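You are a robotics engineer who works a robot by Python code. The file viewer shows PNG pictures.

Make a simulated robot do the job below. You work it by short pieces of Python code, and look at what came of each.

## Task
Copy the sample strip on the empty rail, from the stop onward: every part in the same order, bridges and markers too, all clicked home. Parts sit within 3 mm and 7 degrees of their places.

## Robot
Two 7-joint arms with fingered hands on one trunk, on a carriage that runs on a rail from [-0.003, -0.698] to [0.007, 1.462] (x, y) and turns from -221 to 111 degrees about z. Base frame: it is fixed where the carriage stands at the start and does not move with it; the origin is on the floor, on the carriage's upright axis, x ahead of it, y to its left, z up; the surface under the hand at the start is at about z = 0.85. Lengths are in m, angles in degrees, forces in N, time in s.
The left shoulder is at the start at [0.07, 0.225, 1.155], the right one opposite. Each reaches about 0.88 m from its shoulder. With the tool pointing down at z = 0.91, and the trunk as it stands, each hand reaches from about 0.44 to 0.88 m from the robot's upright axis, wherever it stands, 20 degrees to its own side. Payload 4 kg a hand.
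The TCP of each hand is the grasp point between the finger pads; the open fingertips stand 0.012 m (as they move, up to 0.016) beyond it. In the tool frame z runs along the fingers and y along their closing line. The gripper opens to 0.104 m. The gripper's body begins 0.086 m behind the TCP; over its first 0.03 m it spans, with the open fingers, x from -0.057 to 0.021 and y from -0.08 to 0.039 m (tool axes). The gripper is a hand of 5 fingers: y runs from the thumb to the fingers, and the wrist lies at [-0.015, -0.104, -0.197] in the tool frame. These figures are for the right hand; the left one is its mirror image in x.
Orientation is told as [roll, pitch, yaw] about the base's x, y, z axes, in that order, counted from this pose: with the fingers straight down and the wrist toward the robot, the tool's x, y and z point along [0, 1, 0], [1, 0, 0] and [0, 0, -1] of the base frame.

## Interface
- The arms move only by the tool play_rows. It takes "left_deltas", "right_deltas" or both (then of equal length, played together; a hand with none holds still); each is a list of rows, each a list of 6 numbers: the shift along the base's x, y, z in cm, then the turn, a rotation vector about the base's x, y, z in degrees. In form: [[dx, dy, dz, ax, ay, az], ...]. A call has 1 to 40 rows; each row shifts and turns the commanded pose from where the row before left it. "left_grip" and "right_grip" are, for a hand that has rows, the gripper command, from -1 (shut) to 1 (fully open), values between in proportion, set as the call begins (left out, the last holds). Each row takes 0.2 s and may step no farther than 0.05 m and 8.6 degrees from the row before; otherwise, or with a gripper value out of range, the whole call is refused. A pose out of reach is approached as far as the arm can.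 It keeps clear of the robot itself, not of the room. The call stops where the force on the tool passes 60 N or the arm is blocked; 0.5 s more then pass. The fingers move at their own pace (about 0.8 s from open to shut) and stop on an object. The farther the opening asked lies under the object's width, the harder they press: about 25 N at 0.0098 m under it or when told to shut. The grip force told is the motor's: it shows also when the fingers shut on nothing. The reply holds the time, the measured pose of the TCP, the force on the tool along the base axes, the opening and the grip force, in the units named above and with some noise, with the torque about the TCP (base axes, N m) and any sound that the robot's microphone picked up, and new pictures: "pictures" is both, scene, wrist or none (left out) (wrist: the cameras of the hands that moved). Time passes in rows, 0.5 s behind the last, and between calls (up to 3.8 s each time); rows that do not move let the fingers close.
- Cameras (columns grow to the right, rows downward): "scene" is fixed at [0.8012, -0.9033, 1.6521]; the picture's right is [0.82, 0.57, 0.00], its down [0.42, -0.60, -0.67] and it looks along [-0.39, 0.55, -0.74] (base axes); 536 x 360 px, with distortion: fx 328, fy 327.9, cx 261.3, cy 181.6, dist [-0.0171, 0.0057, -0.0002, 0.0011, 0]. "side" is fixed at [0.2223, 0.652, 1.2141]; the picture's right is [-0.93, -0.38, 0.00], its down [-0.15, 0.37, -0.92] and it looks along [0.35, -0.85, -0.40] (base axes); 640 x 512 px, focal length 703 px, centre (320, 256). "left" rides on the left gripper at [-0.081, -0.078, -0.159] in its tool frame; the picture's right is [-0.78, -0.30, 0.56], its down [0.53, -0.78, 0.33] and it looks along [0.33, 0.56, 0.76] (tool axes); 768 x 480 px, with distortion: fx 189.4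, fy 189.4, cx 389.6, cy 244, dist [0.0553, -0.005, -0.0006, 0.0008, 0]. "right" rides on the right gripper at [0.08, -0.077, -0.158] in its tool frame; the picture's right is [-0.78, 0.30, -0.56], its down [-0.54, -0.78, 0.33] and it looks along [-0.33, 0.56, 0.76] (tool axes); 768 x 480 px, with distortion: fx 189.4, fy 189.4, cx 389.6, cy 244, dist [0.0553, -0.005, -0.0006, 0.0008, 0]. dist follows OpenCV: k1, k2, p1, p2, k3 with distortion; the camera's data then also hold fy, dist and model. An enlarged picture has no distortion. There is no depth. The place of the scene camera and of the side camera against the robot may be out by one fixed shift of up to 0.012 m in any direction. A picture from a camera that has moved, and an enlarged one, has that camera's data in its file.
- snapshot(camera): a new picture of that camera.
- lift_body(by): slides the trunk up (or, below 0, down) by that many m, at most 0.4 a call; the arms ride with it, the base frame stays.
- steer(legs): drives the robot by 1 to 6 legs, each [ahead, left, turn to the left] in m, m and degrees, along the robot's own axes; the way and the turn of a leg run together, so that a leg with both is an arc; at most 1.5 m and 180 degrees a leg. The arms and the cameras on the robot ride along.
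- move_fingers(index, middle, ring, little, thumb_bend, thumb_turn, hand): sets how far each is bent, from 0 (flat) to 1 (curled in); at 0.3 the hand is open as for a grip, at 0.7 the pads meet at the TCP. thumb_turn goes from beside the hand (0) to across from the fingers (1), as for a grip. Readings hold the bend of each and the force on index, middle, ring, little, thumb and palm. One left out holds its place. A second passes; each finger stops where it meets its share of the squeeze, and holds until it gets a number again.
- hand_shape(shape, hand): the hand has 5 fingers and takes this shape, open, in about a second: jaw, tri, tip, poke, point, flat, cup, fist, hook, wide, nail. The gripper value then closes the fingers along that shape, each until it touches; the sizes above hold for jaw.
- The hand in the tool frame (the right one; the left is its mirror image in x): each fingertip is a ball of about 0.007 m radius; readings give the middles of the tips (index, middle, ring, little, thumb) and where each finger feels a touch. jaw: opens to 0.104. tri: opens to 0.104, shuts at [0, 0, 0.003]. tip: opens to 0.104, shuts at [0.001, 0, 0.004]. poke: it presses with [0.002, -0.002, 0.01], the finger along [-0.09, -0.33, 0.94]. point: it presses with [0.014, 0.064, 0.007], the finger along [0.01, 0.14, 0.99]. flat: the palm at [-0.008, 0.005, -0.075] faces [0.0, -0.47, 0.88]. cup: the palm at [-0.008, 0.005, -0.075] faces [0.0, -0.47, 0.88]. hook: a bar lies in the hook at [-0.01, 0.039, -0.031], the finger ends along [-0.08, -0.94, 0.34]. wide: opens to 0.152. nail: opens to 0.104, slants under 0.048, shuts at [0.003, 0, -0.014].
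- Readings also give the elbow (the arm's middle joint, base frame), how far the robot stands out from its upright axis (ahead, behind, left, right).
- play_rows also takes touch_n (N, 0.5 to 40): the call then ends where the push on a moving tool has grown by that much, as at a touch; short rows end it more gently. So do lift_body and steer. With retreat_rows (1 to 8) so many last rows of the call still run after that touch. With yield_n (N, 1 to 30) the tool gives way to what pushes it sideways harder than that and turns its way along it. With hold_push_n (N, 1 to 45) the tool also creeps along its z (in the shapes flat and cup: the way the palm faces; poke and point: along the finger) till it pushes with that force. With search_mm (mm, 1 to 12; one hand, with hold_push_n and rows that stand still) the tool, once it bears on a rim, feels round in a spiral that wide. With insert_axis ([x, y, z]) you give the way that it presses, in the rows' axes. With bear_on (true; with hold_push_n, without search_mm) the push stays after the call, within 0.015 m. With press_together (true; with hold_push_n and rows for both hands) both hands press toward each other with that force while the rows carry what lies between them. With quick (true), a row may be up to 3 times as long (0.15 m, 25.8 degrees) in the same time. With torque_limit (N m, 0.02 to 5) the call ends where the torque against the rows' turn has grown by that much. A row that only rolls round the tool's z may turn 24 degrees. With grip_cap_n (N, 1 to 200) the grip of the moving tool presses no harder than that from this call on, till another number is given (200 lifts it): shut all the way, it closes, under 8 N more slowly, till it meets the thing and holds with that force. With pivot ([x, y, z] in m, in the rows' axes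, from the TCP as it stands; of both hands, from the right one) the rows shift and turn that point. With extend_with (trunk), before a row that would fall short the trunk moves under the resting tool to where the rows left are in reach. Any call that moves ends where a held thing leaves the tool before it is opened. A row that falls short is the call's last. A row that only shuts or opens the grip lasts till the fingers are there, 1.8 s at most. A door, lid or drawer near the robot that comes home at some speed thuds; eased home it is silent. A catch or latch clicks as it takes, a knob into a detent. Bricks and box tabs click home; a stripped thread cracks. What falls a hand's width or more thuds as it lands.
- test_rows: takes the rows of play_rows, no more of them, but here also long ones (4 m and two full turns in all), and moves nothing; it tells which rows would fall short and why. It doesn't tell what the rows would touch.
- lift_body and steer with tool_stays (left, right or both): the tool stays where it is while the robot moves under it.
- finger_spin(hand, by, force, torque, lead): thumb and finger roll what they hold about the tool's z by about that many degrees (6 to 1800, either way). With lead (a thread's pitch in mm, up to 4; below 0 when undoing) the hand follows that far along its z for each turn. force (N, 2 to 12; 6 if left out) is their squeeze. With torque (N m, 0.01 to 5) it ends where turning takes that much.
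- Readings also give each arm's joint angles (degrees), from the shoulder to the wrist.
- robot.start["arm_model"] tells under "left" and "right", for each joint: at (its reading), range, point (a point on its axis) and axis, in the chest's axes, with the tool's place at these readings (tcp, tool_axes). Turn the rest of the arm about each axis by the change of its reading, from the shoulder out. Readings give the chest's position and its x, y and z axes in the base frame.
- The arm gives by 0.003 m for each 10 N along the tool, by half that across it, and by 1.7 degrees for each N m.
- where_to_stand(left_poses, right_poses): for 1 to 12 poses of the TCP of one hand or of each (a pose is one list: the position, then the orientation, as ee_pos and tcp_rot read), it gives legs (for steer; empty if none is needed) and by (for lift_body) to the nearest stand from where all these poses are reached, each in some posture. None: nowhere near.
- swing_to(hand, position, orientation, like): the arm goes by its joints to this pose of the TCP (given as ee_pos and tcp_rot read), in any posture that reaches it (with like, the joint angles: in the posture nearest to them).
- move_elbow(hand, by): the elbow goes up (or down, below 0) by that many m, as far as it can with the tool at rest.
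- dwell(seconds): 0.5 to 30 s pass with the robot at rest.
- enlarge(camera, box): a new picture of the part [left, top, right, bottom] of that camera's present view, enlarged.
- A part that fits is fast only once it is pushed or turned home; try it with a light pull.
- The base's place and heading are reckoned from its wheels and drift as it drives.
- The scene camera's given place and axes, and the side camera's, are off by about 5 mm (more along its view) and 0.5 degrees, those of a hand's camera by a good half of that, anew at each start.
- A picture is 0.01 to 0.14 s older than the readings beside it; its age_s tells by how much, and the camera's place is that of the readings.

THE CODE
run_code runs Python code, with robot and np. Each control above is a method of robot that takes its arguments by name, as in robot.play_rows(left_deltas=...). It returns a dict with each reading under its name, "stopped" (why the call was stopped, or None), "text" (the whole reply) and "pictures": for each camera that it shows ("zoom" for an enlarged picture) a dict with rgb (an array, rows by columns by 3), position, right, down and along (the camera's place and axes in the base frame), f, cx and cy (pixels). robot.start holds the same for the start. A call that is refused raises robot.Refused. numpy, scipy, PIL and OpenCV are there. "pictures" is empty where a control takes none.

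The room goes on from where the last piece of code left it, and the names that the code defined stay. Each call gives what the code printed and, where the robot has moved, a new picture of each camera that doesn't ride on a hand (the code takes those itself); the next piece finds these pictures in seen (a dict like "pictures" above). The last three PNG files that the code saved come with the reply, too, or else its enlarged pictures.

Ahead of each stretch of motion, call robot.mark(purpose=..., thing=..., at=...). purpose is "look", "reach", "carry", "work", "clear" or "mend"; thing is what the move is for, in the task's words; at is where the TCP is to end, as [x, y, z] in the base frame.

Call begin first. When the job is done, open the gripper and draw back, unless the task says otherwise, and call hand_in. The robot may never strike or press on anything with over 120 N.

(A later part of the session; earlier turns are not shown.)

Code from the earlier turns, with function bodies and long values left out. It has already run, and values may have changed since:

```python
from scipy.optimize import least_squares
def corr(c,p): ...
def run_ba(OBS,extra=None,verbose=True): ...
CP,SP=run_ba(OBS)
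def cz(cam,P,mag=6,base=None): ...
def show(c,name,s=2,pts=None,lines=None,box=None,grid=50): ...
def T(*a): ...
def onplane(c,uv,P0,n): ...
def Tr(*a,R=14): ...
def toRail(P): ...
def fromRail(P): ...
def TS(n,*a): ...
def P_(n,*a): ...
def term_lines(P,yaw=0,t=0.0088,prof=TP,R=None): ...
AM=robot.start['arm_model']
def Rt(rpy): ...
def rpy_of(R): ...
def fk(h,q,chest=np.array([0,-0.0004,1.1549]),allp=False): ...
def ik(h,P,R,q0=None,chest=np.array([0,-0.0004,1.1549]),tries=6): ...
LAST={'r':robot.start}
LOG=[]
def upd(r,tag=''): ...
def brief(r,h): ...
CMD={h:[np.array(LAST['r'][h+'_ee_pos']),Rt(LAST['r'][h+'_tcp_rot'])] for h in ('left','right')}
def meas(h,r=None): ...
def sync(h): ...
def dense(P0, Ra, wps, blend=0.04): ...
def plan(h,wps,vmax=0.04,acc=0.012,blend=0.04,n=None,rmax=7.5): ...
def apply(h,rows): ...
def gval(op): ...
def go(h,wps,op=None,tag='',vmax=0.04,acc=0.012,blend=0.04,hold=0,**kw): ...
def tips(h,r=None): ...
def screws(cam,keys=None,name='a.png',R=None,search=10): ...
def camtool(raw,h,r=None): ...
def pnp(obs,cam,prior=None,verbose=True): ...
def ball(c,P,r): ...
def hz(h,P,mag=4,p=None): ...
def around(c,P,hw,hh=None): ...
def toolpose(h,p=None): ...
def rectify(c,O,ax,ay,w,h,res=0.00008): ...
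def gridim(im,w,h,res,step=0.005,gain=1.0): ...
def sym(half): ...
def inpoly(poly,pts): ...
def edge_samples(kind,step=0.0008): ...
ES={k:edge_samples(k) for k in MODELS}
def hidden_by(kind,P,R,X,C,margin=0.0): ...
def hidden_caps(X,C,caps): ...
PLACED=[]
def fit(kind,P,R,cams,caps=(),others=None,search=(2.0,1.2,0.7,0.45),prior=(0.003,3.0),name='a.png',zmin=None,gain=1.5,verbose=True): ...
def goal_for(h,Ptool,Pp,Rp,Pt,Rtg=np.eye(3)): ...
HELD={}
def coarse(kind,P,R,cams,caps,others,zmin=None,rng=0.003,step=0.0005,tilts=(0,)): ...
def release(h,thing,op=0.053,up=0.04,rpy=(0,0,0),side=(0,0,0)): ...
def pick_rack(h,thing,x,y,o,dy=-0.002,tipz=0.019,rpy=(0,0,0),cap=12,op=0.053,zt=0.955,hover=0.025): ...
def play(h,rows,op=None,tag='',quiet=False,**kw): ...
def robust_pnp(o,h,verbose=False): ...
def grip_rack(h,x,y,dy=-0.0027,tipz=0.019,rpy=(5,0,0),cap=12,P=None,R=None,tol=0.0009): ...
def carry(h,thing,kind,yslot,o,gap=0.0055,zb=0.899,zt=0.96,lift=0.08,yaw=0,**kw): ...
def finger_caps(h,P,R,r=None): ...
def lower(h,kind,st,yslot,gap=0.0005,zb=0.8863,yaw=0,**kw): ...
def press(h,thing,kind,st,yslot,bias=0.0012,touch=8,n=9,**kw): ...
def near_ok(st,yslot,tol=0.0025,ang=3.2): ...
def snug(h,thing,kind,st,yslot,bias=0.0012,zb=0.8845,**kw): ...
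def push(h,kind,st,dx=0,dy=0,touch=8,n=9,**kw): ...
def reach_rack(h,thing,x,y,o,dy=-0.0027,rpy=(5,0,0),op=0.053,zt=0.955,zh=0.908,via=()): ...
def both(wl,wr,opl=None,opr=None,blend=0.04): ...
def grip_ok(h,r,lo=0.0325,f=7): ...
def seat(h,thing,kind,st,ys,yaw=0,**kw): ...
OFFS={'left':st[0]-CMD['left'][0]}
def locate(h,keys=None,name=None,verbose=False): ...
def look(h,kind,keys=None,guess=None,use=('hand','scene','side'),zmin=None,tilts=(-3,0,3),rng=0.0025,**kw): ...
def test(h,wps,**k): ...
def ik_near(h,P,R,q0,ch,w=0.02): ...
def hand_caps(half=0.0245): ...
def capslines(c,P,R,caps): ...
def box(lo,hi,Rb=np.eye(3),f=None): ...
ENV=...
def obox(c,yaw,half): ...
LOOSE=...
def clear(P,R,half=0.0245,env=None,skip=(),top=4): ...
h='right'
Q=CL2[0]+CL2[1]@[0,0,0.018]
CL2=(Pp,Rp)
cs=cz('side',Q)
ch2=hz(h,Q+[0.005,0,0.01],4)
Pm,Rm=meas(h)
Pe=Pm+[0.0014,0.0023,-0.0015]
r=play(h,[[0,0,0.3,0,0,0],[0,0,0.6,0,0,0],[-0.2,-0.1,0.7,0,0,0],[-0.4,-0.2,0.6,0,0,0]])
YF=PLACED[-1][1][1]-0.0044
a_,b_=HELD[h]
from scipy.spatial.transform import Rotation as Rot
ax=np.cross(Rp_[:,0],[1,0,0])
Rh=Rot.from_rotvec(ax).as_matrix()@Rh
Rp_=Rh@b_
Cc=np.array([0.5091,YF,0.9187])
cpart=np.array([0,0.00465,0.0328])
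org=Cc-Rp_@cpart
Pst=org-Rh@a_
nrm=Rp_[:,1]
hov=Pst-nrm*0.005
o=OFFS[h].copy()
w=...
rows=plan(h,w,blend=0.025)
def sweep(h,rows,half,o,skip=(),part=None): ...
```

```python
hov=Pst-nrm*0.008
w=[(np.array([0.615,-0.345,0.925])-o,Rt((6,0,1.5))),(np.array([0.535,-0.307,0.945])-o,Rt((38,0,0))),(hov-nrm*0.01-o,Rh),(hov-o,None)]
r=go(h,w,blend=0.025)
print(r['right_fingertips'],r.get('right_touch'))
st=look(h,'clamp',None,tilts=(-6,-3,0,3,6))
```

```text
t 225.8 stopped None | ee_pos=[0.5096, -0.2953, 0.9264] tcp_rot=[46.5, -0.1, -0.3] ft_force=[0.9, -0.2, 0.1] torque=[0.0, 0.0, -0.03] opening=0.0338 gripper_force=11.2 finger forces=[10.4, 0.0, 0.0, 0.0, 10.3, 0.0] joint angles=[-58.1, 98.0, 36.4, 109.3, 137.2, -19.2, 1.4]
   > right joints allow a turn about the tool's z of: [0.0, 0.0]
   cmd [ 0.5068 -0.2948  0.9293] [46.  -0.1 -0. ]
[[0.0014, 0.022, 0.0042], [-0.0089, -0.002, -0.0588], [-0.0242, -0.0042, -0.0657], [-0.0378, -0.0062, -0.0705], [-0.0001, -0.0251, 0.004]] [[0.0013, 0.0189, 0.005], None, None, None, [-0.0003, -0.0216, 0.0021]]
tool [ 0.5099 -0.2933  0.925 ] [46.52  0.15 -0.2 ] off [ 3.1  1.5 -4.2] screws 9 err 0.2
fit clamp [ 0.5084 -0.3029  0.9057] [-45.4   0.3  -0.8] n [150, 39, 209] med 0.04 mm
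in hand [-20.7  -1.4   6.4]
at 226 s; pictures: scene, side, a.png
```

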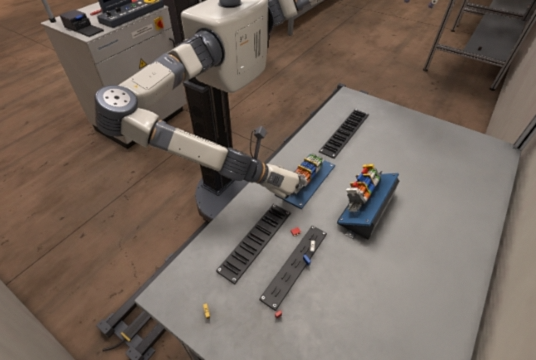

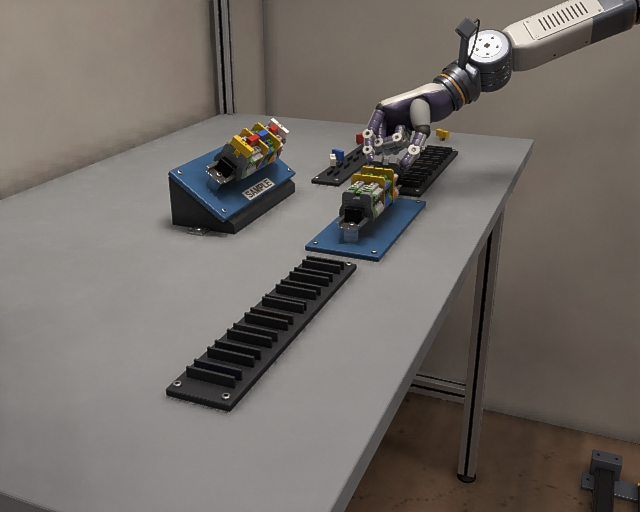

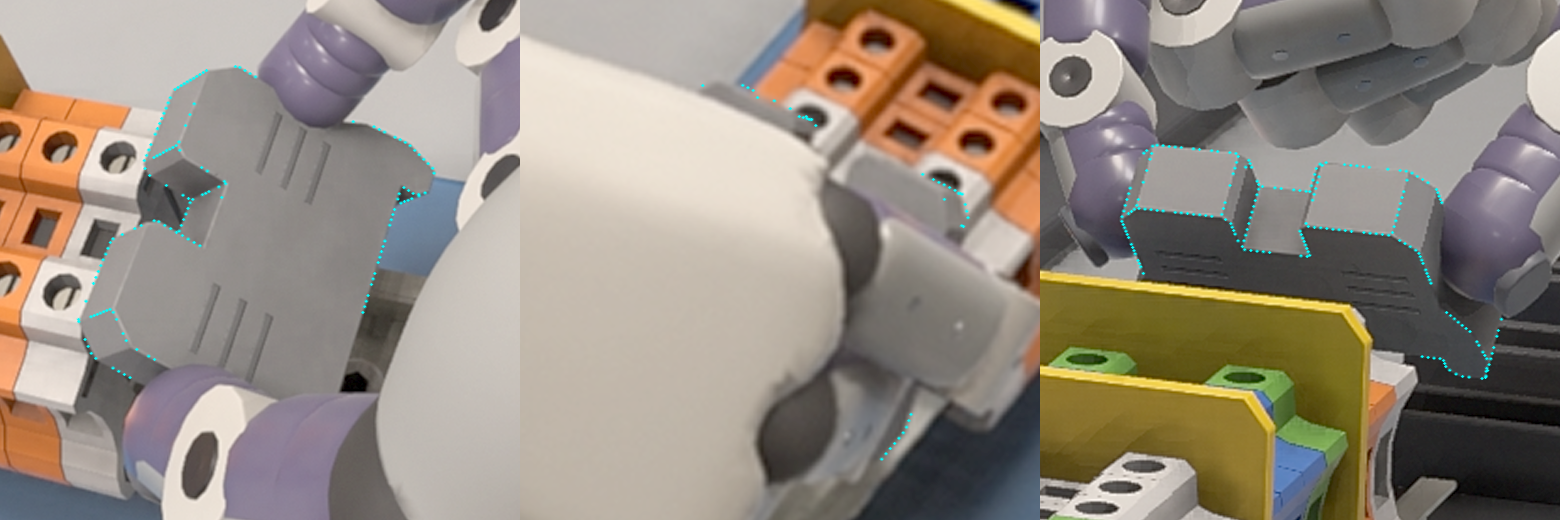

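```python
P,R,Pp,Rp=st
def gpoint(P,R):
    t=np.array(LAST['r']['right_fingertips']); return P+R@((t[0]+t[4])/2)
G=gpoint(P,R); g=Rp.T@(G-Pp); print('G',G,'in part',g*1000)
def Garc(th,g,pre=0,cz_=0.0328):
    Rth=Rot.from_euler('x',-th,degrees=True).as_matrix(); return Cc+Rth@(g-[0,0.00465-pre,cz_])
robot.mark(purpose='work',thing='end clamp 2',at=[0.51,-0.279,0.908])
pts=[G]+[G*0.4+Garc(45,g)*0.6,Garc(45,g),Garc(38,g,0.0006),Garc(31,g,0.001),Garc(24,g,0.001)]
d=np.diff(pts,axis=0); rows=np.c_[d*100,np.zeros((len(d),3))]; rows[0,3:]=[0,-0.2,0.6]
print(rows)
r=play(h,rows,touch_n=14)
print(r['right_fingertips'],r.get('right_touch'))
a_,b_=HELD[h]
P,R=locate(h)
G=gpoint(P,R); Rth=Rot.from_euler('x',-28,degrees=True).as_matrix()
st=look(h,'clamp',None,guess=(G-Rth@g,Rth),tilts=(-16,-12,-8,-4,0,4,8),use=('hand','side'))
P,R,Pp,Rp=st; print('in part',Rp.T@(gpoint(P,R)-Pp)*1000,'edge in part',Rp.T@(Cc-Pp)*1000)
```

```text
G [ 0.5083 -0.2899  0.9227] in part [-0.2937 -2.9724 21.2668]
[[ 0.0276  0.3463 -0.406   0.     -0.2     0.6   ]
 [ 0.0184  0.2308 -0.2707  0.      0.      0.    ]
 [ 0.      0.0911 -0.2     0.      0.      0.    ]
 [ 0.      0.1018 -0.171   0.      0.      0.    ]
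 [ 0.      0.0876 -0.1367  0.      0.      0.    ]]
t 227.4 stopped None | ee_pos=[0.5102, -0.2887, 0.9142] tcp_rot=[46.6, 0.0, 0.1] ft_force=[-0.5, -2.1, 1.3] torque=[0.05, -0.01, 0.01] opening=0.0338 gripper_force=10.6 finger forces=[10.5, 0.0, 0.0, 0.0, 10.9, 0.0] joint angles=[-62.9, 99.7, 38.7, 108.9, 141.7, -16.9, -3.5]
   > right joints allow a turn about the tool's z of: [0.0, 0.0]
   cmd [ 0.5072 -0.2862  0.9174] [46.  -0.3  0.6]
[[0.0014, 0.022, 0.0042], [-0.0089, -0.002, -0.0588], [-0.0242, -0.0042, -0.0657], [-0.0378, -0.0062, -0.0705], [0.0001, -0.0271, 0.0031]] [[0.0008, 0.0188, 0.0039], None, None, None, [0.0006, -0.0211, 0.0025]]
tool [ 0.5104 -0.2864  0.9126] [46.58  0.05  0.26] off [ 3.2 -0.2 -4.8] screws 9 err 0.3
tool [ 0.5104 -0.2864  0.9126] [46.58  0.06  0.26] off [ 3.2 -0.2 -4.8] screws 9 err 0.3
fit clamp [ 0.5086 -0.2907  0.8905] [-27.9   0.8  -0.5] n [170, 146] med 0.05 mm
in hand [-19.   -1.8  12.1]
in part [-1.1037 -2.8679 21.2539] edge in part [-0.0522  4.5811 34.3412]
at 227 s; pictures: scene, side, a.png
```

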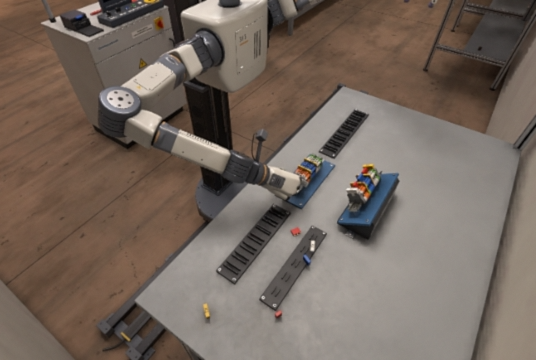

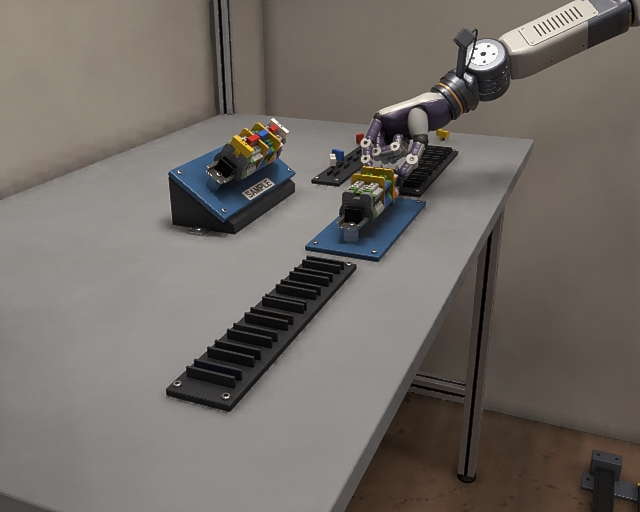

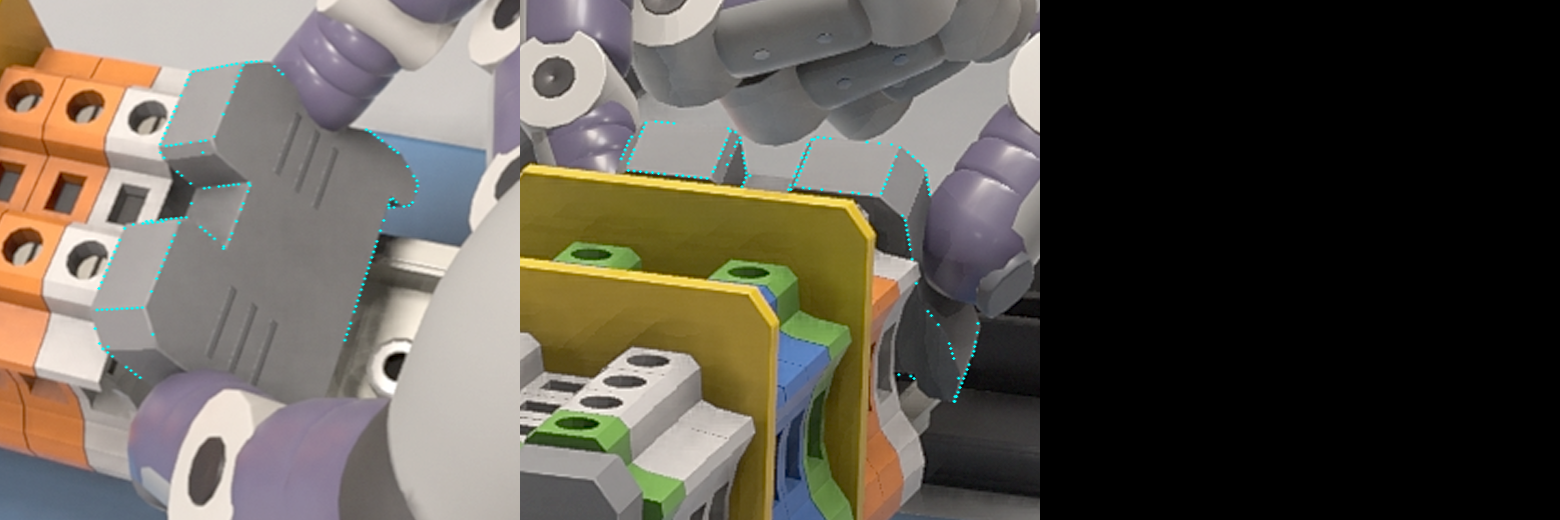

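```python
G=gpoint(P,R); g=Rp.T@(G-Pp)
pts=[G]+[Garc(21,g,0,0.0340),Garc(14,g,0,0.0336),Garc(7,g,0,0.0332),Garc(0,g,0.0003,0.0330)]
d=np.diff(pts,axis=0); rows=np.c_[d*100,np.zeros((len(d),3))]; rows[0,3:]=[0,-0.5,0.3]
print(rows)
r=play(h,rows,touch_n=10)
print(r['right_fingertips'],r.get('right_touch'))
P,R=locate(h); G=gpoint(P,R); Rth=Rot.from_euler('x',-3,degrees=True).as_matrix()
st=look(h,'clamp',None,guess=(G-Rth@g,Rth),tilts=(-8,-4,-2,0,3),use=('hand','scene','side'),rng=0.002)
P,R,Pp,Rp=st; print('in part',Rp.T@(gpoint(P,R)-Pp)*1000,'edge in part',Rp.T@(Cc-Pp)*1000)
```

```text
[[ 0.0181  0.1112 -0.1145  0.     -0.5     0.3   ]
 [ 0.      0.1305 -0.0955  0.      0.      0.    ]
 [ 0.      0.1364 -0.078   0.      0.      0.    ]
 [ 0.      0.17   -0.0805  0.      0.      0.    ]]
t 228.6 stopped None | ee_pos=[0.5107, -0.2829, 0.9095] tcp_rot=[46.2, -0.4, 0.7] ft_force=[-0.8, -1.2, 0.8] torque=[0.02, -0.02, -0.01] opening=0.032 gripper_force=10.8 finger forces=[9.1, 0.1, 0.1, 0.0, 9.9, 0.1] joint angles=[-64.2, 100.5, 39.1, 109.3, 142.4, -15.7, -4.6]
   > right joints allow a turn about the tool's z of: [0.0, 0.0]
   cmd [ 0.5074 -0.2807  0.9137] [46.  -0.8  0.9]
[[-0.0002, 0.0203, 0.003], [-0.0089, -0.002, -0.0588], [-0.0242, -0.0042, -0.0657], [-0.0378, -0.0062, -0.0705], [0.0004, -0.0237, 0.0027]] [[0.0009, 0.0203, 0.0025], None, None, None, [0.0004, -0.0197, 0.0019]]
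tool [ 0.5101 -0.2804  0.9083] [46.23 -0.23  0.77] off [ 2.8  0.3 -5.4] screws 9 err 0.2
tool [ 0.5101 -0.2804  0.9083] [46.23 -0.23  0.77] off [ 2.8  0.4 -5.4] screws 9 err 0.2
fit clamp [ 0.5091 -0.2769  0.8856] [-3.1  1.2 -0.5] n [167, 15, 95] med 0.05 mm
in hand [-13.9  -1.   18.2]
in part [-1.1535 -2.5484 20.6441] edge in part [-0.8094  4.4963 33.3697]
at 229 s; pictures: scene, side, a.png
```

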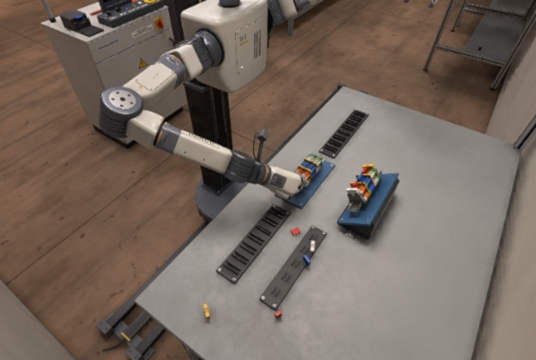

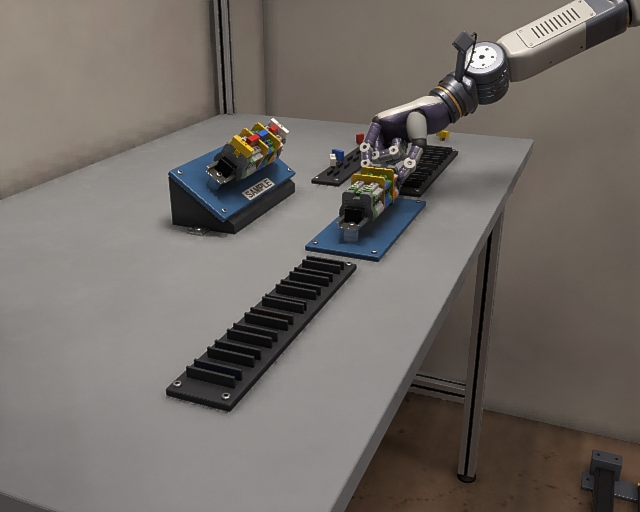

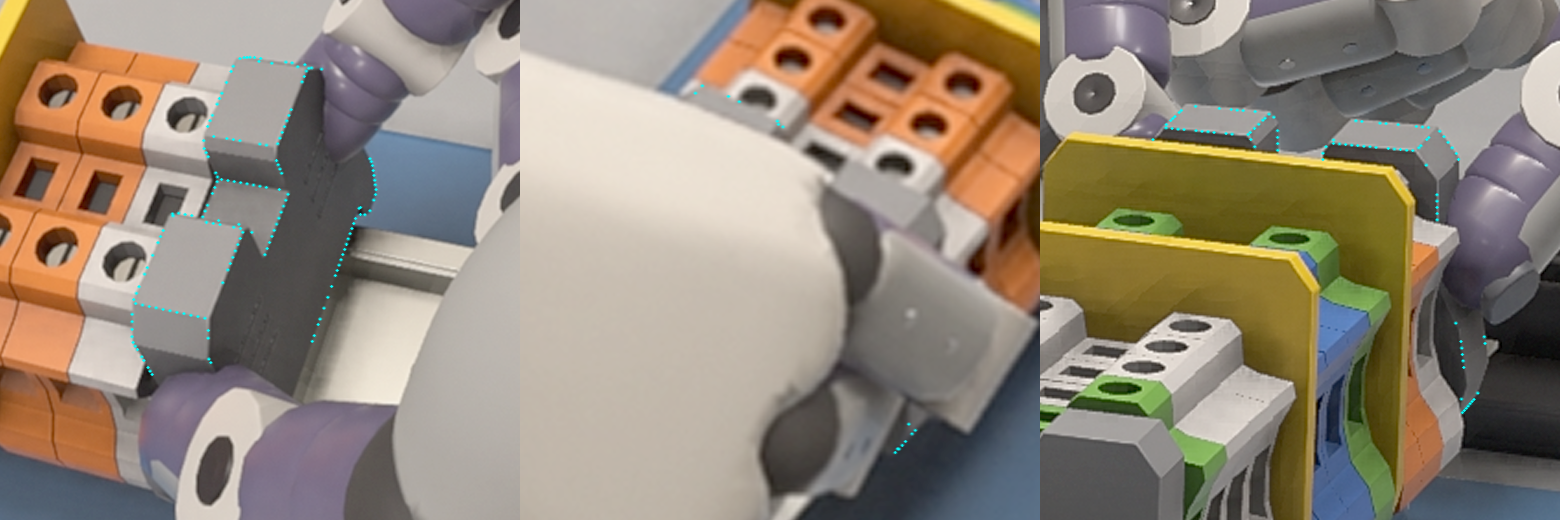

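```python
r=play(h,[[0,0.08,-0.08,0,-0.5,0.2],[0,0.04,-0.14,0,0,0]])
print(r['right_fingertips'],r.get('right_touch'))
P,R=locate(h); G=gpoint(P,R); Rth=Rot.from_euler('x',-1,degrees=True).as_matrix()
st=look(h,'clamp',None,guess=(np.array([0.5091,-0.2756,0.8835]),Rth),tilts=(-3,-1,1),use=('hand','scene','side'),rng=0.002)
P,R,Pp,Rp=st; print('in part',Rp.T@(gpoint(P,R)-Pp)*1000)
```

```text
t 229.4 stopped None | ee_pos=[0.5084, -0.2811, 0.9089] tcp_rot=[46.2, -1.0, 0.7] ft_force=[-0.4, -1.5, 0.7] torque=[0.01, 0.03, -0.03] opening=0.0325 gripper_force=11.0 finger forces=[9.3, 0.0, 0.0, 0.1, 9.7, 0.0] joint angles=[-65.5, 100.4, 40.1, 109.4, 143.2, -14.8, -6.1]
   > right joints allow a turn about the tool's z of: [0.0, 0.0]
   cmd [ 0.5074 -0.2795  0.9115] [46.  -1.3  1.1]
[[-0.0002, 0.0203, 0.003], [-0.0089, -0.002, -0.0588], [-0.0242, -0.0042, -0.0657], [-0.0378, -0.0062, -0.0705], [0.0004, -0.0237, 0.0027]] [[-0.0007, 0.0204, 0.0029], None, None, None, [0.0005, -0.02, 0.0021]]
tool [ 0.5105 -0.2794  0.9064] [46.17 -0.91  0.74] off [ 3.1  0.1 -5.2] screws 9 err 0.3
tool [ 0.5105 -0.2794  0.9064] [46.18 -0.91  0.74] off [ 3.1  0.1 -5.2] screws 9 err 0.3
fit clamp [ 0.5099 -0.275   0.8839] [ 0.1  0.6 -0.5] n [150, 18, 82] med 0.06 mm
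in hand [-13.2  -1.   18.8]
in part [-1.239  -2.2583 20.5657]
at 229 s; pictures: scene, side, a.png
```

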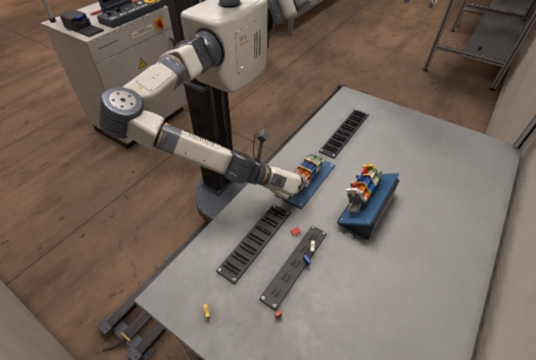

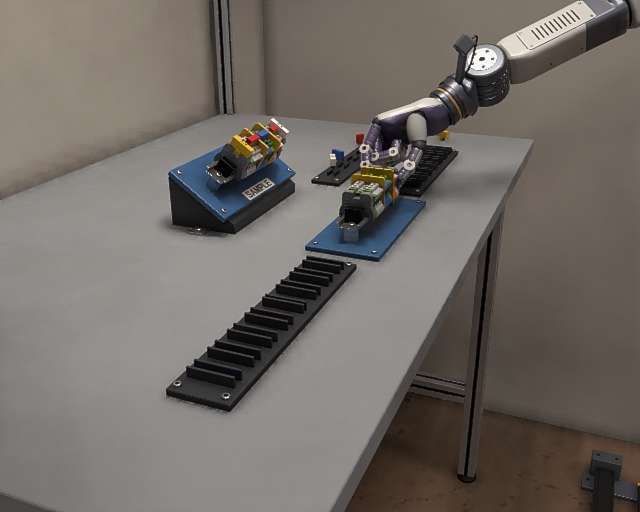

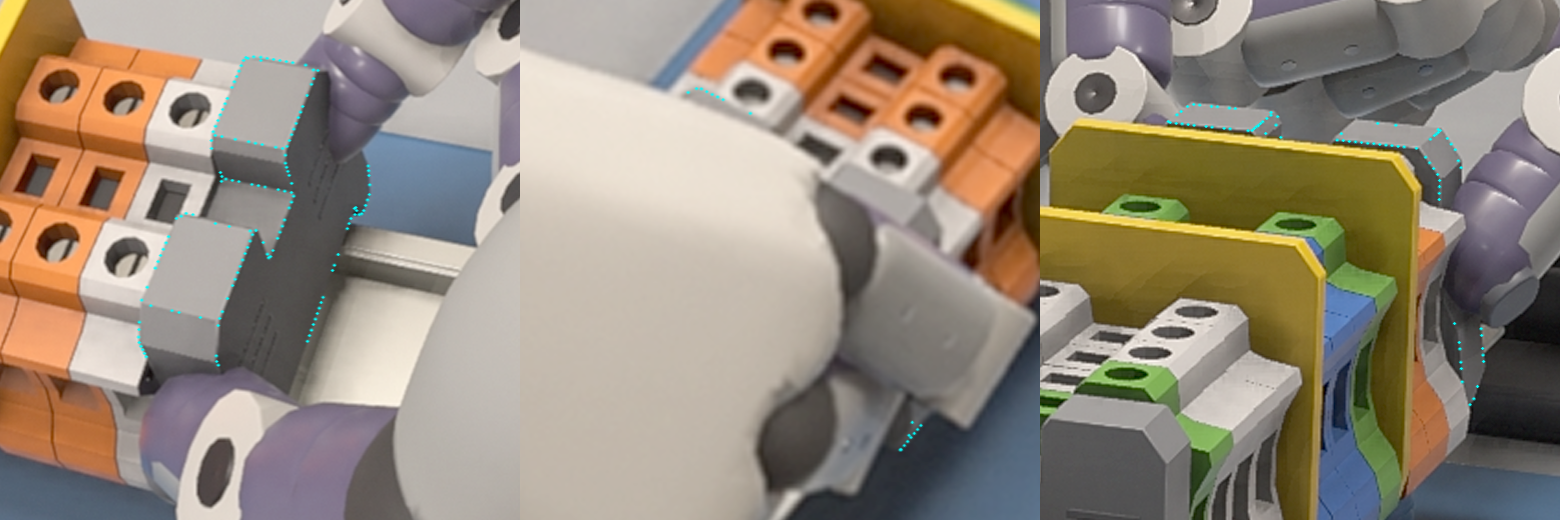

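```python
snap,st=push(h,'clamp',st,dx=-0.0008,dy=0,touch=8,n=7,tilts=(-2,0,2),rng=0.002)
print(LAST['r']['text'][-300:])
```

```text
t 231.5 stopped stopped in row 8 (right hand): the force on the tool changed by as much as was asked; the commanded pose now lies on the row's line, as far along as the tool got | ee_pos=[0.51, -0.282, 0.9042] tcp_rot=[46.3, -1.4, 0.7] ft_force=[-0.6, -4.0, 3.5] torque=[0.04, 0.06, -0.02] opening=0.0326 gripper_force=10.8 finger forces=[9.2, 0.0, 0.0, 0.0, 10.0, 0.0] joint angles=[-66.2, 100.6, 40.0, 109.3, 146.0, -14.1, -9.3]
   > right joints allow a turn about the tool's z of: [0.0, 0.0]
   > heard: snap
   > stopped in row 8 (right hand): the force on the tool changed by as much as was asked; the commanded pose now lies on the row's line, as far along as the tool got
   cmd [ 0.5066 -0.2795  0.9068] [46.  -1.3  1.1]
tool [ 0.51   -0.2793  0.9031] [46.31 -1.29  0.68] off [ 3.4  0.2 -3.7] screws 5 err 0.2
fit clamp [ 0.5091 -0.2753  0.881 ] [ 0.2 -0.2 -0.4] n [175, 21, 38] med 0.06 mm
in hand [-13.2  -1.3  18.2]
SNAP
.918]
chest position: [-0.0007, -0.0004, 1.1542]
chest axes: [[1.0, 0.0, 0.0006], [0.0, 1.0, 0.0003], [-0.0006, -0.0003, 1.0]]
heard: snap
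stopped in row 8 (right hand): the force on the tool changed by as much as was asked; the commanded pose now lies on the row's line, as far along as the tool got
at 231 s; pictures: scene, side, a.png
```

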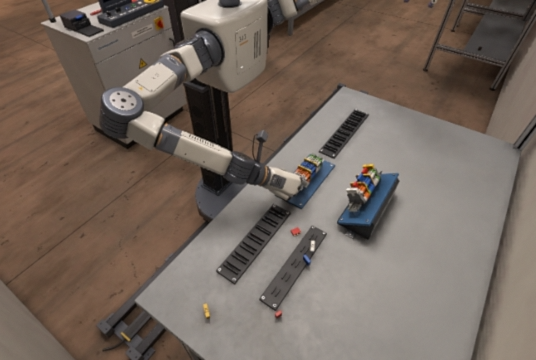

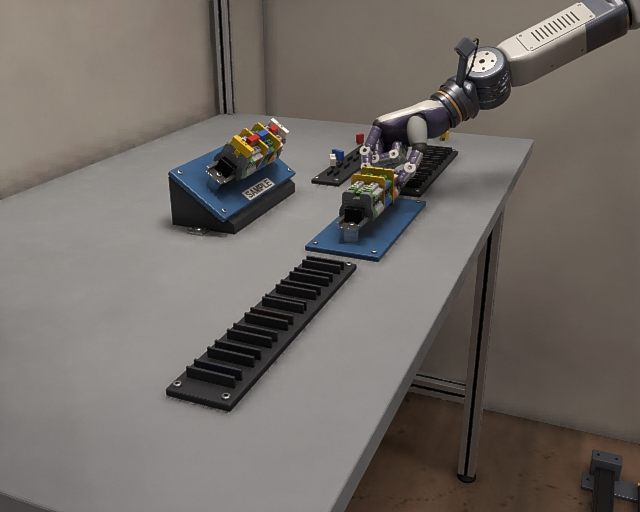

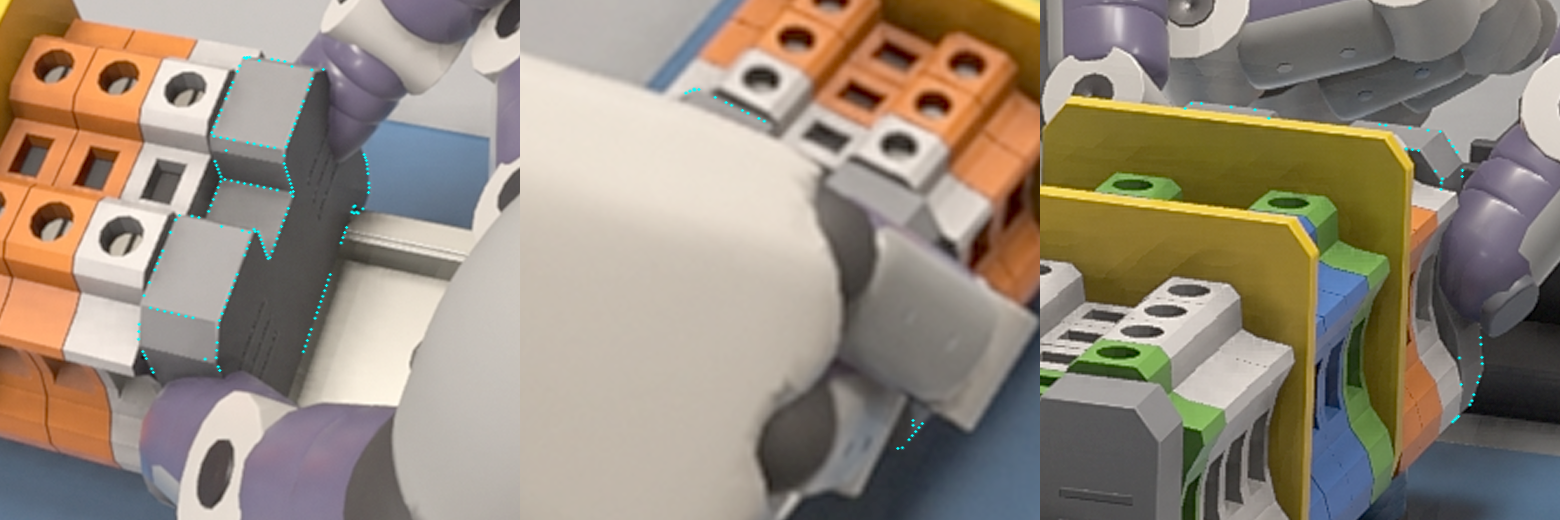

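```python
PLACED.append(('clamp',st[2],st[3]))
ENV['strip']=box([0.485,-0.280,0.881],[0.533,-0.157,0.9187])
o=OFFS[h].copy()
def longrows(h,wps):
    P_,R_=CMD[h]; out=[]
    for p,rp in wps:
        Rn=R_ if rp is None else (Rt(rp) if np.ndim(rp)==1 else rp)
        out.append(np.r_[(np.array(p)-P_)*100,Rot.from_matrix(Rn@R_.T).as_rotvec(degrees=True)]); P_,R_=np.array(p,float),Rn
    return np.array(out)
def tl(h,wps): return robot.test_rows(**{h+'_deltas':longrows(h,wps).tolist()})['text'].split('\n')[0]
up=(CMD[h][0]+[0,-0.03,0.04],None)
J={'blue':((0.6606,-0.4846,0.878),65.9,-0.219,0),'red2':((0.675,-0.6436,0.87),-22.3,-0.253,0),'red3':((0.586,-0.414,0.86),60,-0.189,0),
'X1e':((0.531,-0.7358,0.868),-35.3,-0.1624,0),'X1t':((0.531,-0.7358,0.868),54.7,-0.1624,90),'X2t':((0.6537,-0.4418,0.876),24.3,-0.2753,90),'X2e':((0.6537,-0.4418,0.876),-65.7,-0.2753,0)}
for k,(p,yw,ys_,y2) in J.items():
    p=np.array(p); w=[up,(p+[0,0,0.06],(0,0,yw)),(p,None),(p+[0,0,0.08],None),((0.509,ys_,0.97),(0,0,y2)),((0.509,ys_,0.93),None)]
    print(k,tl(h,[(np.array(a)-(o if i else 0),b) for i,(a,b) in enumerate(w)]))
print([j['range'] for j in robot.start['arm_model']['right']['joints']] if 'joints' in robot.start['arm_model']['right'] else robot.start['arm_model']['right'])
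```

```text
blue right hand would fall short: row 2, 3, 4 (row 2: joint 1, 5 at its end (1 is at the shoulder); short by 0.111 m and 37.0 degrees; another posture of the arm reaches the last pose; with extend_with the robot looks for a place from which the rows are in reach)
red2 right hand would fall short: row 2, 3, 4 (row 2: joint 1, 5 at its end (1 is at the shoulder); short by 0.013 m and 2.0 degrees; another posture of the arm reaches the last pose; with extend_with the robot looks for a place from which the rows are in reach)
red3 right hand would fall short: row 3, 5 (row 3: joint 1, 5 at its end (1 is at the shoulder); short by 0.01 m and 0.0 degrees; another posture of the arm reaches the last pose; with extend_with the robot looks for a place from which the rows are in reach)
X1e every row is in reach
X1t right hand would fall short: row 2, 3, 4, 5 (row 2: joint 1, 5 at its end (1 is at the shoulder); short by 0.176 m and 28.0 degrees; another posture of the arm reaches the last pose; with extend_with the robot looks for a place from which the rows are in reach)
X2t every row is in reach
X2e every row is in reach
{'at': [47.68, 126.12, -30.48, 119.79, 116.2, -60.09, 9.39], 'range': [[-66.0, 170.0], [-23.0, 147.0], [-147.0, 147.0], [2.0, 144.0], [-164.0, 164.0], [-115.0, 115.0], [-172.0, 172.0]], 'point': [[0.07, -0.155, 0.0], [0.07, -0.225, 0.0], [0.0255, -0.3074, 0.0405], [-0.0606, -0.5056, 0.1422], [0.0413, -0.5081, 0.1646], [0.2552, -0.4773, 0.1899], [0.2883, -0.4772, 0.1459]], 'axis': [[0.0, -1.0, 0.0], [-0.6733, 0.0, -0.7394], [-0.4358, -0.8078, 0.3969], [-0.1731, 0.508, 0.8438], [0.983, 0.1418, 0.1164], [0.1307, -0.9866, 0.0975], [0.6017, 0.0008, -0.7987]], 'slides': [False, False, False, False, False, False, False], 'tcp': [0.3596, -0.4621, -0.0074], 'tool_axes':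 [[-0.0005, 1.0, 0.0006], [1.0, 0.0005, -0.0001], [-0.0001, 0.0006, -1.0]]}
at 231 s; pictures: scene, side
```

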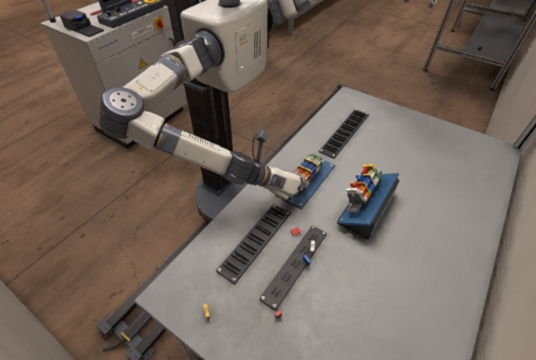

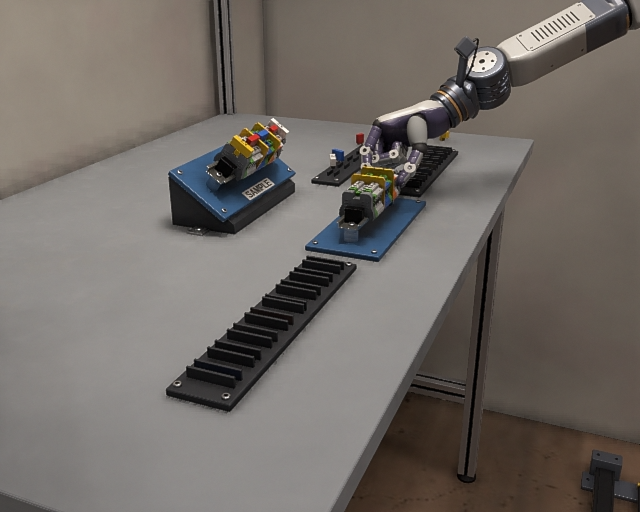

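```python
import time
rg=np.array(AM['right']['range']); 
def sols(h,P,R,n=60,chest=np.array([0,-0.0004,1.1545]),seed=0):
    rg=np.array(AM[h]['range']); rs=np.random.RandomState(seed); out=[]
    for k in range(n):
        q0=rg[:,0]+(rg[:,1]-rg[:,0])*rs.uniform(0.03,0.97,7)
        def f(q):
            p,r=fk(h,q,chest); return np.r_[(p-P)*1000,np.degrees(Rot.from_matrix(r@R.T).as_rotvec())*3]
        s=least_squares(f,q0,bounds=(rg[:,0],rg[:,1]),max_nfev=40)
        if np.linalg.norm(s.fun)<1: out.append(s.x)
    return np.array(out)
t0=time.time()
POS={'blue':((0.6606,-0.4846,0.880),(0,0,65.9)),'red2':((0.675,-0.6436,0.872),(0,0,-22.3)),'red3':((0.586,-0.414,0.86),(0,0,60)),'rail':((0.509,-0.219,0.935),(0,0,0)),'X1e':((0.531,-0.7358,0.868),(0,0,-35.3))}
SOL={}
for k,(p,rp) in POS.items():
    S_=sols('right',np.array(p),Rt(rp),n=30); SOL[k]=S_
    m=np.minimum(S_-rg[:,0],rg[:,1]-S_).min(1)
    print(k,len(S_),round(time.time()-t0))
    for i in np.argsort(S_[:,0]): 
        if m[i]>3: print('   ',S_[i].round(0),'margin',m[i].round(0))
```

```text
Traceback (most recent call last):
  File "code115", line 17, in <module>
    m=np.minimum(S_-rg[:,0],rg[:,1]-S_).min(1)
                 ~~^~~~~~~~
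ValueError: operands could not be broadcast together with shapes (0,) (7,)
at 231 s; pictures: none, as the robot has not moved
```

```python
print(CP)
def track(h,q0,wps,chest,step=0.03,w=0.03):
    rg=np.array(AM[h]['range']); mid=rg.mean(1); half=(rg[:,1]-rg[:,0])/2
    q=np.clip(np.array(q0,float),rg[:,0]+.5,rg[:,1]-.5); P_,R_=fk(h,q,chest); out=[]
    for p,rp in wps:
        p=np.array(p,float); Rn=Rt(rp) if np.ndim(rp)==1 else rp; rv=Rot.from_matrix(Rn@R_.T).as_rotvec()
        n=int(max(np.linalg.norm(p-P_)/step,np.degrees(np.linalg.norm(rv))/10))+1; worst=0; mm=99
        for k in range(1,n+1):
            Pk=P_+(p-P_)*k/n; Rk=Rot.from_rotvec(rv*k/n).as_matrix()@R_; qp=q.copy()
            def f(q):
                a,b=fk(h,q,chest); return np.r_[(a-Pk)*1000,np.degrees(Rot.from_matrix(b@Rk.T).as_rotvec())*3,(q-qp)*w,((q-mid)/half)**7*0.6]
            s=least_squares(f,q,bounds=(rg[:,0],rg[:,1]),max_nfev=15); q=s.x; worst=max(worst,np.linalg.norm(s.fun[:6])); mm=min(mm,(half-abs(q-mid)).min())
        out.append((q.round(0),round(worst,1),round(mm))); P_,R_=p,Rn
    return out
qn=LAST['r']['right_joint angles']
chain=[('blue',(0.6606,-0.4846,0.885),(0,0,65.9)),('rail',(0.509,-0.219,0.935),(0,0,0)),('red2',(0.675,-0.6436,0.875),(0,0,-22.3)),('rail',(0.509,-0.253,0.935),(0,0,0)),('red3',(0.586,-0.414,0.86),(0,0,60)),('X1e',(0.531,-0.7358,0.87),(0,0,-35.3)),('rail',(0.509,-0.162,0.935),(0,0,0))]
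t0=time.time()
for dy,dz in ((-0.12,0),(-0.2,0)):
    chs=np.array([0,dy,1.1545+dz]); print('base',dy,dz)
    q=qn
    P0_,R0_=fk('right',qn)
    res=track('right',q,[(P0_+[0,-0.03,0.05],R0_)]+[(p,rp) for _,p,rp in chain],chs,step=0.06)
    for (n_,_,_),x in zip([('up',0,0)]+chain,res): print('  ',n_,x)
    print(time.time()-t0)
```

```text
{'scene': array([ 0.0056,  0.0062,  0.0003, -0.0018, -0.    ,  0.0017]), 'side': array([-0.0017,  0.0128,  0.0018, -0.0015, -0.0029,  0.0001]), 'left': array([ 0.0045, -0.0026,  0.0006, -0.0017, -0.0003, -0.0059]), 'right': array([-0.0016, -0.0016, -0.0076,  0.    , -0.0002,  0.0057])}
base -0.12 0
   up (array([-47., 118.,  21., 120., 143.,   2.,  11.]), np.float64(0.0), 12)
   blue (array([-66., 137.,  30.,  67., 164., -44., -83.]), np.float64(30.1), 0)
   rail (array([-65., 147.,  57., 122.,  58., -64., 100.]), np.float64(3.9), 0)
   red2 (array([-66., 134.,  22.,  65., 105., -24.,  41.]), np.float64(0.1), 0)
   rail (array([-56., 146.,  46., 124.,  58., -56., 101.]), np.float64(0.0), 1)
   red3 (array([-66., 132.,  33.,  85., 158., -33., -72.]), np.float64(0.1), 0)
   X1e (array([-48., 141., -23.,  86., 157.,   1.,  13.]), np.float64(0.0), 4)
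   rail (array([-53., 147.,  26., 124., 164.,  25., -14.]), np.float64(108.7), 0)
5.350717067718506
base -0.2 0
   up (array([-50., 136.,  23., 124., 149.,  18.,  16.]), np.float64(0.1), 9)
   blue (array([-66., 143.,  32.,  72., 164., -38., -76.]), np.float64(23.3), 0)
   rail (array([-66., 147.,  60., 122.,  57., -56., 102.]), np.float64(47.1), 0)
   red2 (array([-66., 135.,  30.,  76.,  81., -31.,  65.]), np.float64(22.1), 0)
   rail (array([-66., 147.,  60., 122.,  57., -60., 101.]), np.float64(25.7), 0)
   red3 (array([-66., 140.,  34.,  90., 155., -24., -62.]), np.float64(4.9), 0)
   X1e (array([-46., 147., -22.,  98., 164.,   8.,  10.]), np.float64(12.4), 0)
   rail (array([-66., 147.,  39., 122., 164.,  31., -20.]), np.float64(135.9), 0)
9.86575174331665
at 231 s; pictures: none, as the robot has not moved
```

```python
POS={'rail':((0.509,-0.219,0.935),(0,0,0)),'blueL':((0.6606,-0.4846,0.880),Rot.from_euler('z',65.9,degrees=True).as_matrix()@Rt((-20,0,0))),'red2':((0.675,-0.6436,0.872),(0,0,-22.3)),'red3':((0.586,-0.414,0.86),(0,0,60)),'X1e':((0.531,-0.7358,0.868),(0,0,-35.3))}
for k,(p,rp) in POS.items():
    S_=sols('right',np.array(p),Rt(rp) if np.ndim(rp)==1 else rp,n=40); SOL[k]=S_
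    print(k,len(S_))
    if not len(S_): continue
    m=np.minimum(S_-rg[:,0],rg[:,1]-S_).min(1)
    for i in np.argsort(S_[:,0]): 
        print('   ',S_[i].round(0),'margin',m[i].round(0),'elbow',fk('right',S_[i],allp=True)[2][3].round(2))
print([ (l[0] if not isinstance(l,dict) else l.get('time')) for l in LOG[:3]], type(LOG[0]))
```

```text
rail 13
    [ -40.  146.   20.  126. -128.   35.  -75.] margin 1.0 elbow [ 0.27 -0.41  1.36]
    [  28.   19.   -9.  126.   18. -112.   20.] margin 3.0 elbow [ 0.24 -0.33  0.88]
    [  28.  -17.   12.  126.  -16. -113.  -21.] margin 2.0 elbow [ 0.24 -0.13  0.88]
    [ 28. -17.  12. 126. 164. 113. 158.] margin 0.0 elbow [ 0.24 -0.13  0.88]
    [  35.   39.  -26.  126.   35. -102.   41.] margin 13.0 elbow [ 0.24 -0.43  0.95]
    [ 39.  45. -32. 126.  39. -98.  47.] margin 17.0 elbow [ 0.24 -0.46  0.97]
    [ 41.  46. -34. 126.  40. -97.  48.] margin 18.0 elbow [ 0.24 -0.46  0.98]
    [ 51.  54. -48. 126.  45. -89.  56.] margin 18.0 elbow [ 0.24 -0.49  1.03]
    [  52.   54.  -49.  126. -135.   89. -123.] margin 18.0 elbow [ 0.24 -0.49  1.04]
    [ 53.  55. -51. 126.  45. -88.  57.] margin 18.0 elbow [ 0.24 -0.5   1.04]
    [  75.   61.  -77.  126. -130.   78. -114.] margin 18.0 elbow [ 0.25 -0.51  1.11]
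    [  76.   61.  -78.  126. -129.   78. -113.] margin 18.0 elbow [ 0.25 -0.51  1.12]
    [ 88.  61. -92. 126.  52. -73.  71.] margin 18.0 elbow [ 0.25 -0.51  1.15]
blueL 19
    [  49.   41.   -6.   54. -112.   84.   92.] margin 31.0 elbow [ 0.28 -0.45  1.  ]
    [ 50.  46. -19.  54.  78. -78. -87.] margin 37.0 elbow [ 0.27 -0.47  1.02]
    [ 51.  47. -21.  54.  80. -78. -87.] margin 37.0 elbow [ 0.27 -0.47  1.02]
    [ 52.  49. -26.  54.  85. -75. -86.] margin 40.0 elbow [ 0.26 -0.48  1.03]
    [  54.   21.   33.   54. -154.   99.   77.] margin 10.0 elbow [ 0.33 -0.36  0.98]
    [ 55.  52. -35.  54.  91. -72. -86.] margin 43.0 elbow [ 0.26 -0.49  1.04]
    [  58.   17.   44.   54.   12. -102. -109.] margin 13.0 elbow [ 0.35 -0.34  1.  ]
    [ 63.  57. -55.  54. -75.  65.  93.] margin 50.0 elbow [ 0.25 -0.5   1.07]
    [ 66.  58. -61.  54. -72.  63.  92.] margin 52.0 elbow [ 0.25 -0.5   1.08]
    [ 68.  58. -65.  54. 111. -62. -88.] margin 52.0 elbow [ 0.25 -0.5   1.09]
    [ 68.  58. -66.  54. -68.  61.  92.] margin 52.0 elbow [ 0.25 -0.5   1.09]
    [ 72.  59. -74.  54. 116. -59. -89.] margin 48.0 elbow [ 0.25 -0.51  1.1 ]
    [  79.    7.   87.   54.  -38.  -96. -133.] margin 19.0 elbow [ 0.4  -0.29  1.09]
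    [ 85.  59. -98.  54. -48.  53.  86.] margin 49.0 elbow [ 0.26 -0.51  1.13]
    [  86.   59. -101.   54.  134.  -53.  -95.] margin 30.0 elbow [ 0.26 -0.51  1.14]
    [  90.   59. -107.   54.  139.  -52.  -97.] margin 25.0 elbow [ 0.26 -0.51  1.15]
    [ 94.  10. 115.  54. 112.  84.  38.] margin 31.0 elbow [ 0.4  -0.3   1.17]
    [105.  19. 142.  54.  83.  68.  36.] margin 5.0 elbow [ 0.38 -0.35  1.22]
    [ 107.   51. -147.   54.   -6.   46.   68.] margin 0.0 elbow [ 0.29 -0.48  1.2 ]
red2 15
    [ 60.  40.  -2.  34.  27. -62. -11.] margin 32.0 elbow [ 0.31 -0.44  1.04]
    [ 60.  38.   4.  34.  23. -63. -12.] margin 32.0 elbow [ 0.31 -0.44  1.04]
    [ 60.  41.  -6.  34.  31. -62.  -9.] margin 32.0 elbow [ 0.3  -0.45  1.04]
    [  60.   37.    9.   34. -162.   63.  166.] margin 2.0 elbow [ 0.31 -0.43  1.04]
    [ 62.  32.  26.  33.   3. -64. -20.] margin 31.0 elbow [ 0.33 -0.41  1.04]
    [ 64.  29.  38.  34.  -8. -64. -25.] margin 32.0 elbow [ 0.34 -0.4   1.04]
    [ 67.  51. -48.  34.  62. -53.  -0.] margin 32.0 elbow [ 0.28 -0.48  1.08]
    [ 69.  52. -56.  34.  68. -52.   1.] margin 32.0 elbow [ 0.28 -0.48  1.09]
    [ 70.  52. -58.  34.  70. -51.   1.] margin 32.0 elbow [ 0.28 -0.48  1.09]
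    [ 84.  54. -99.  34.  99. -42.   2.] margin 32.0 elbow [ 0.29 -0.49  1.13]
    [  90.   52. -118.   34.  113.  -38.    0.] margin 29.0 elbow [ 0.29 -0.48  1.15]
    [  90.   52. -118.   34.  113.  -38.    0.] margin 29.0 elbow [ 0.29 -0.48  1.15]
    [  91.   52. -121.   34.  116.  -37.    0.] margin 26.0 elbow [ 0.29 -0.48  1.15]
    [  97.   48. -147.   33.  -36.   33.  172.] margin 0.0 elbow [ 0.31 -0.47  1.17]
    [  98.   48. -147.   34.  143.  -32.   -7.] margin 0.0 elbow [ 0.31 -0.47  1.17]
red3 18
    [-62. 146.  -6.  70.  36.  52.  63.] margin 1.0 elbow [ 0.33 -0.42  1.27]
    [  39.   33.    6.   70.   60. -102.  -66.] margin 13.0 elbow [ 0.26 -0.41  0.95]
    [ 51.  59. -44.  70. -80.  74. 119.] margin 41.0 elbow [ 0.23 -0.51  1.05]
    [ 57.  61. -56.  70. 106. -70. -62.] margin 45.0 elbow [ 0.23 -0.52  1.07]
    [ 59.  62. -59.  70. 108. -69. -62.] margin 46.0 elbow [ 0.23 -0.52  1.07]
    [ 60.  62. -60.  70. 108. -68. -63.] margin 47.0 elbow [ 0.23 -0.52  1.07]
    [ 60.  62. -60.  70. 109. -68. -63.] margin 47.0 elbow [ 0.23 -0.52  1.08]
    [ 66.  63. -70.  70. -67.  65. 116.] margin 50.0 elbow [ 0.23 -0.52  1.09]
    [ 67.  -1.  72.  70. 152. 115.  67.] margin 0.0 elbow [ 0.39 -0.24  1.03]
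    [ 69.  64. -76.  70. -64.  64. 115.] margin 51.0 elbow [ 0.23 -0.52  1.1 ]
    [ 73.  -3.  81.  70. 141. 111.  61.] margin 4.0 elbow [ 0.4  -0.23  1.06]
    [ 73.  64. -82.  70. -61.  62. 114.] margin 53.0 elbow [ 0.23 -0.52  1.11]
    [ 74.  64. -82.  70. -60.  62. 114.] margin 53.0 elbow [ 0.23 -0.52  1.11]
    [ 75.  64. -85.  70. 121. -61. -66.] margin 43.0 elbow [ 0.23 -0.52  1.11]
    [ 77.  64. -87.  70. -58.  61. 113.] margin 54.0 elbow [ 0.23 -0.52  1.12]
    [ 80.  64. -92.  70. -56.  59. 113.] margin 55.0 elbow [ 0.23 -0.52  1.12]
    [ 89.  -2. 106.  70. 115.  98.  51.] margin 17.0 elbow [ 0.41 -0.23  1.14]
    [  97.    2.  120.   70.  -80.  -88. -132.] margin 25.0 elbow [ 0.41 -0.25  1.19]
X1e 25
    [-57. 114.   9.  58. 124. -23.  12.] margin 9.0 elbow [ 0.2  -0.53  1.22]
    [-56. 117.   4.  58. 133. -21.   8.] margin 10.0 elbow [ 0.21 -0.53  1.22]
    [-56. 117.   2.  58. 136. -20.   6.] margin 10.0 elbow [ 0.21 -0.53  1.23]
    [ 28.  60.   2.  58.  45. -64.   7.] margin 51.0 elbow [ 0.17 -0.52  1.02]
    [ 28.  62.  -2.  58.  48. -63.   8.] margin 52.0 elbow [ 0.16 -0.53  1.02]
    [ 30.  53.  15.  58.  34. -70.   0.] margin 45.0 elbow [ 0.19 -0.5   0.99]
    [  31.   68.  -16.   58. -122.   58. -167.] margin 5.0 elbow [ 0.15 -0.54  1.05]
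    [ 31.  51.  17.  58.  32. -70.  -1.] margin 45.0 elbow [ 0.19 -0.49  0.99]
    [  32.   70.  -19.   58. -120.   56. -166.] margin 6.0 elbow [ 0.15 -0.54  1.06]
    [ 32.  70. -20.  58.  60. -56.  14.] margin 56.0 elbow [ 0.15 -0.54  1.06]
    [ 38.  74. -33.  58.  66. -52.  17.] margin 56.0 elbow [ 0.15 -0.55  1.08]
    [  41.   75.  -38.   58. -112.   51. -163.] margin 9.0 elbow [ 0.15 -0.55  1.09]
    [ 50.  77. -53.  58.  73. -48.  19.] margin 56.0 elbow [ 0.15 -0.55  1.1 ]
    [ 51.  30.  55.  58. -11. -76. -30.] margin 39.0 elbow [ 0.3  -0.41  0.98]
    [ 56.  78. -61.  58.  75. -46.  19.] margin 56.0 elbow [ 0.15 -0.55  1.11]
    [ 57.  78. -64.  58.  76. -46.  19.] margin 56.0 elbow [ 0.15 -0.55  1.11]
    [ 65.  24.  74.  58. -32. -70. -44.] margin 45.0 elbow [ 0.35 -0.38  1.03]
    [ 76.  23.  89.  58. 133.  63. 127.] margin 31.0 elbow [ 0.37 -0.38  1.08]
    [ 88.  24. 106.  58. 116.  54. 120.] margin 41.0 elbow [ 0.37 -0.38  1.14]
    [  90.   78. -108.   58.  -93.   39. -159.] margin 13.0 elbow [ 0.16 -0.55  1.15]
    [113.  39. 143.  58.  68.  27. 118.] margin 4.0 elbow [ 0.31 -0.45  1.24]
    [113.  39. 144.  58.  66.  26. 118.] margin 3.0 elbow [ 0.31 -0.45  1.24]
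    [ 114.   41.  146.   58. -118.  -25.  -60.] margin 1.0 elbow [ 0.31 -0.46  1.24]
    [ 115.   41.  147.   58. -120.  -24.  -59.] margin 0.0 elbow [ 0.3  -0.46  1.24]
    [115.  41. 147.  58.  60.  24. 121.] margin 0.0 elbow [ 0.3  -0.46  1.24]
['', '', ''] <class 'tuple'>
at 231 s; pictures: none, as the robot has not moved
```

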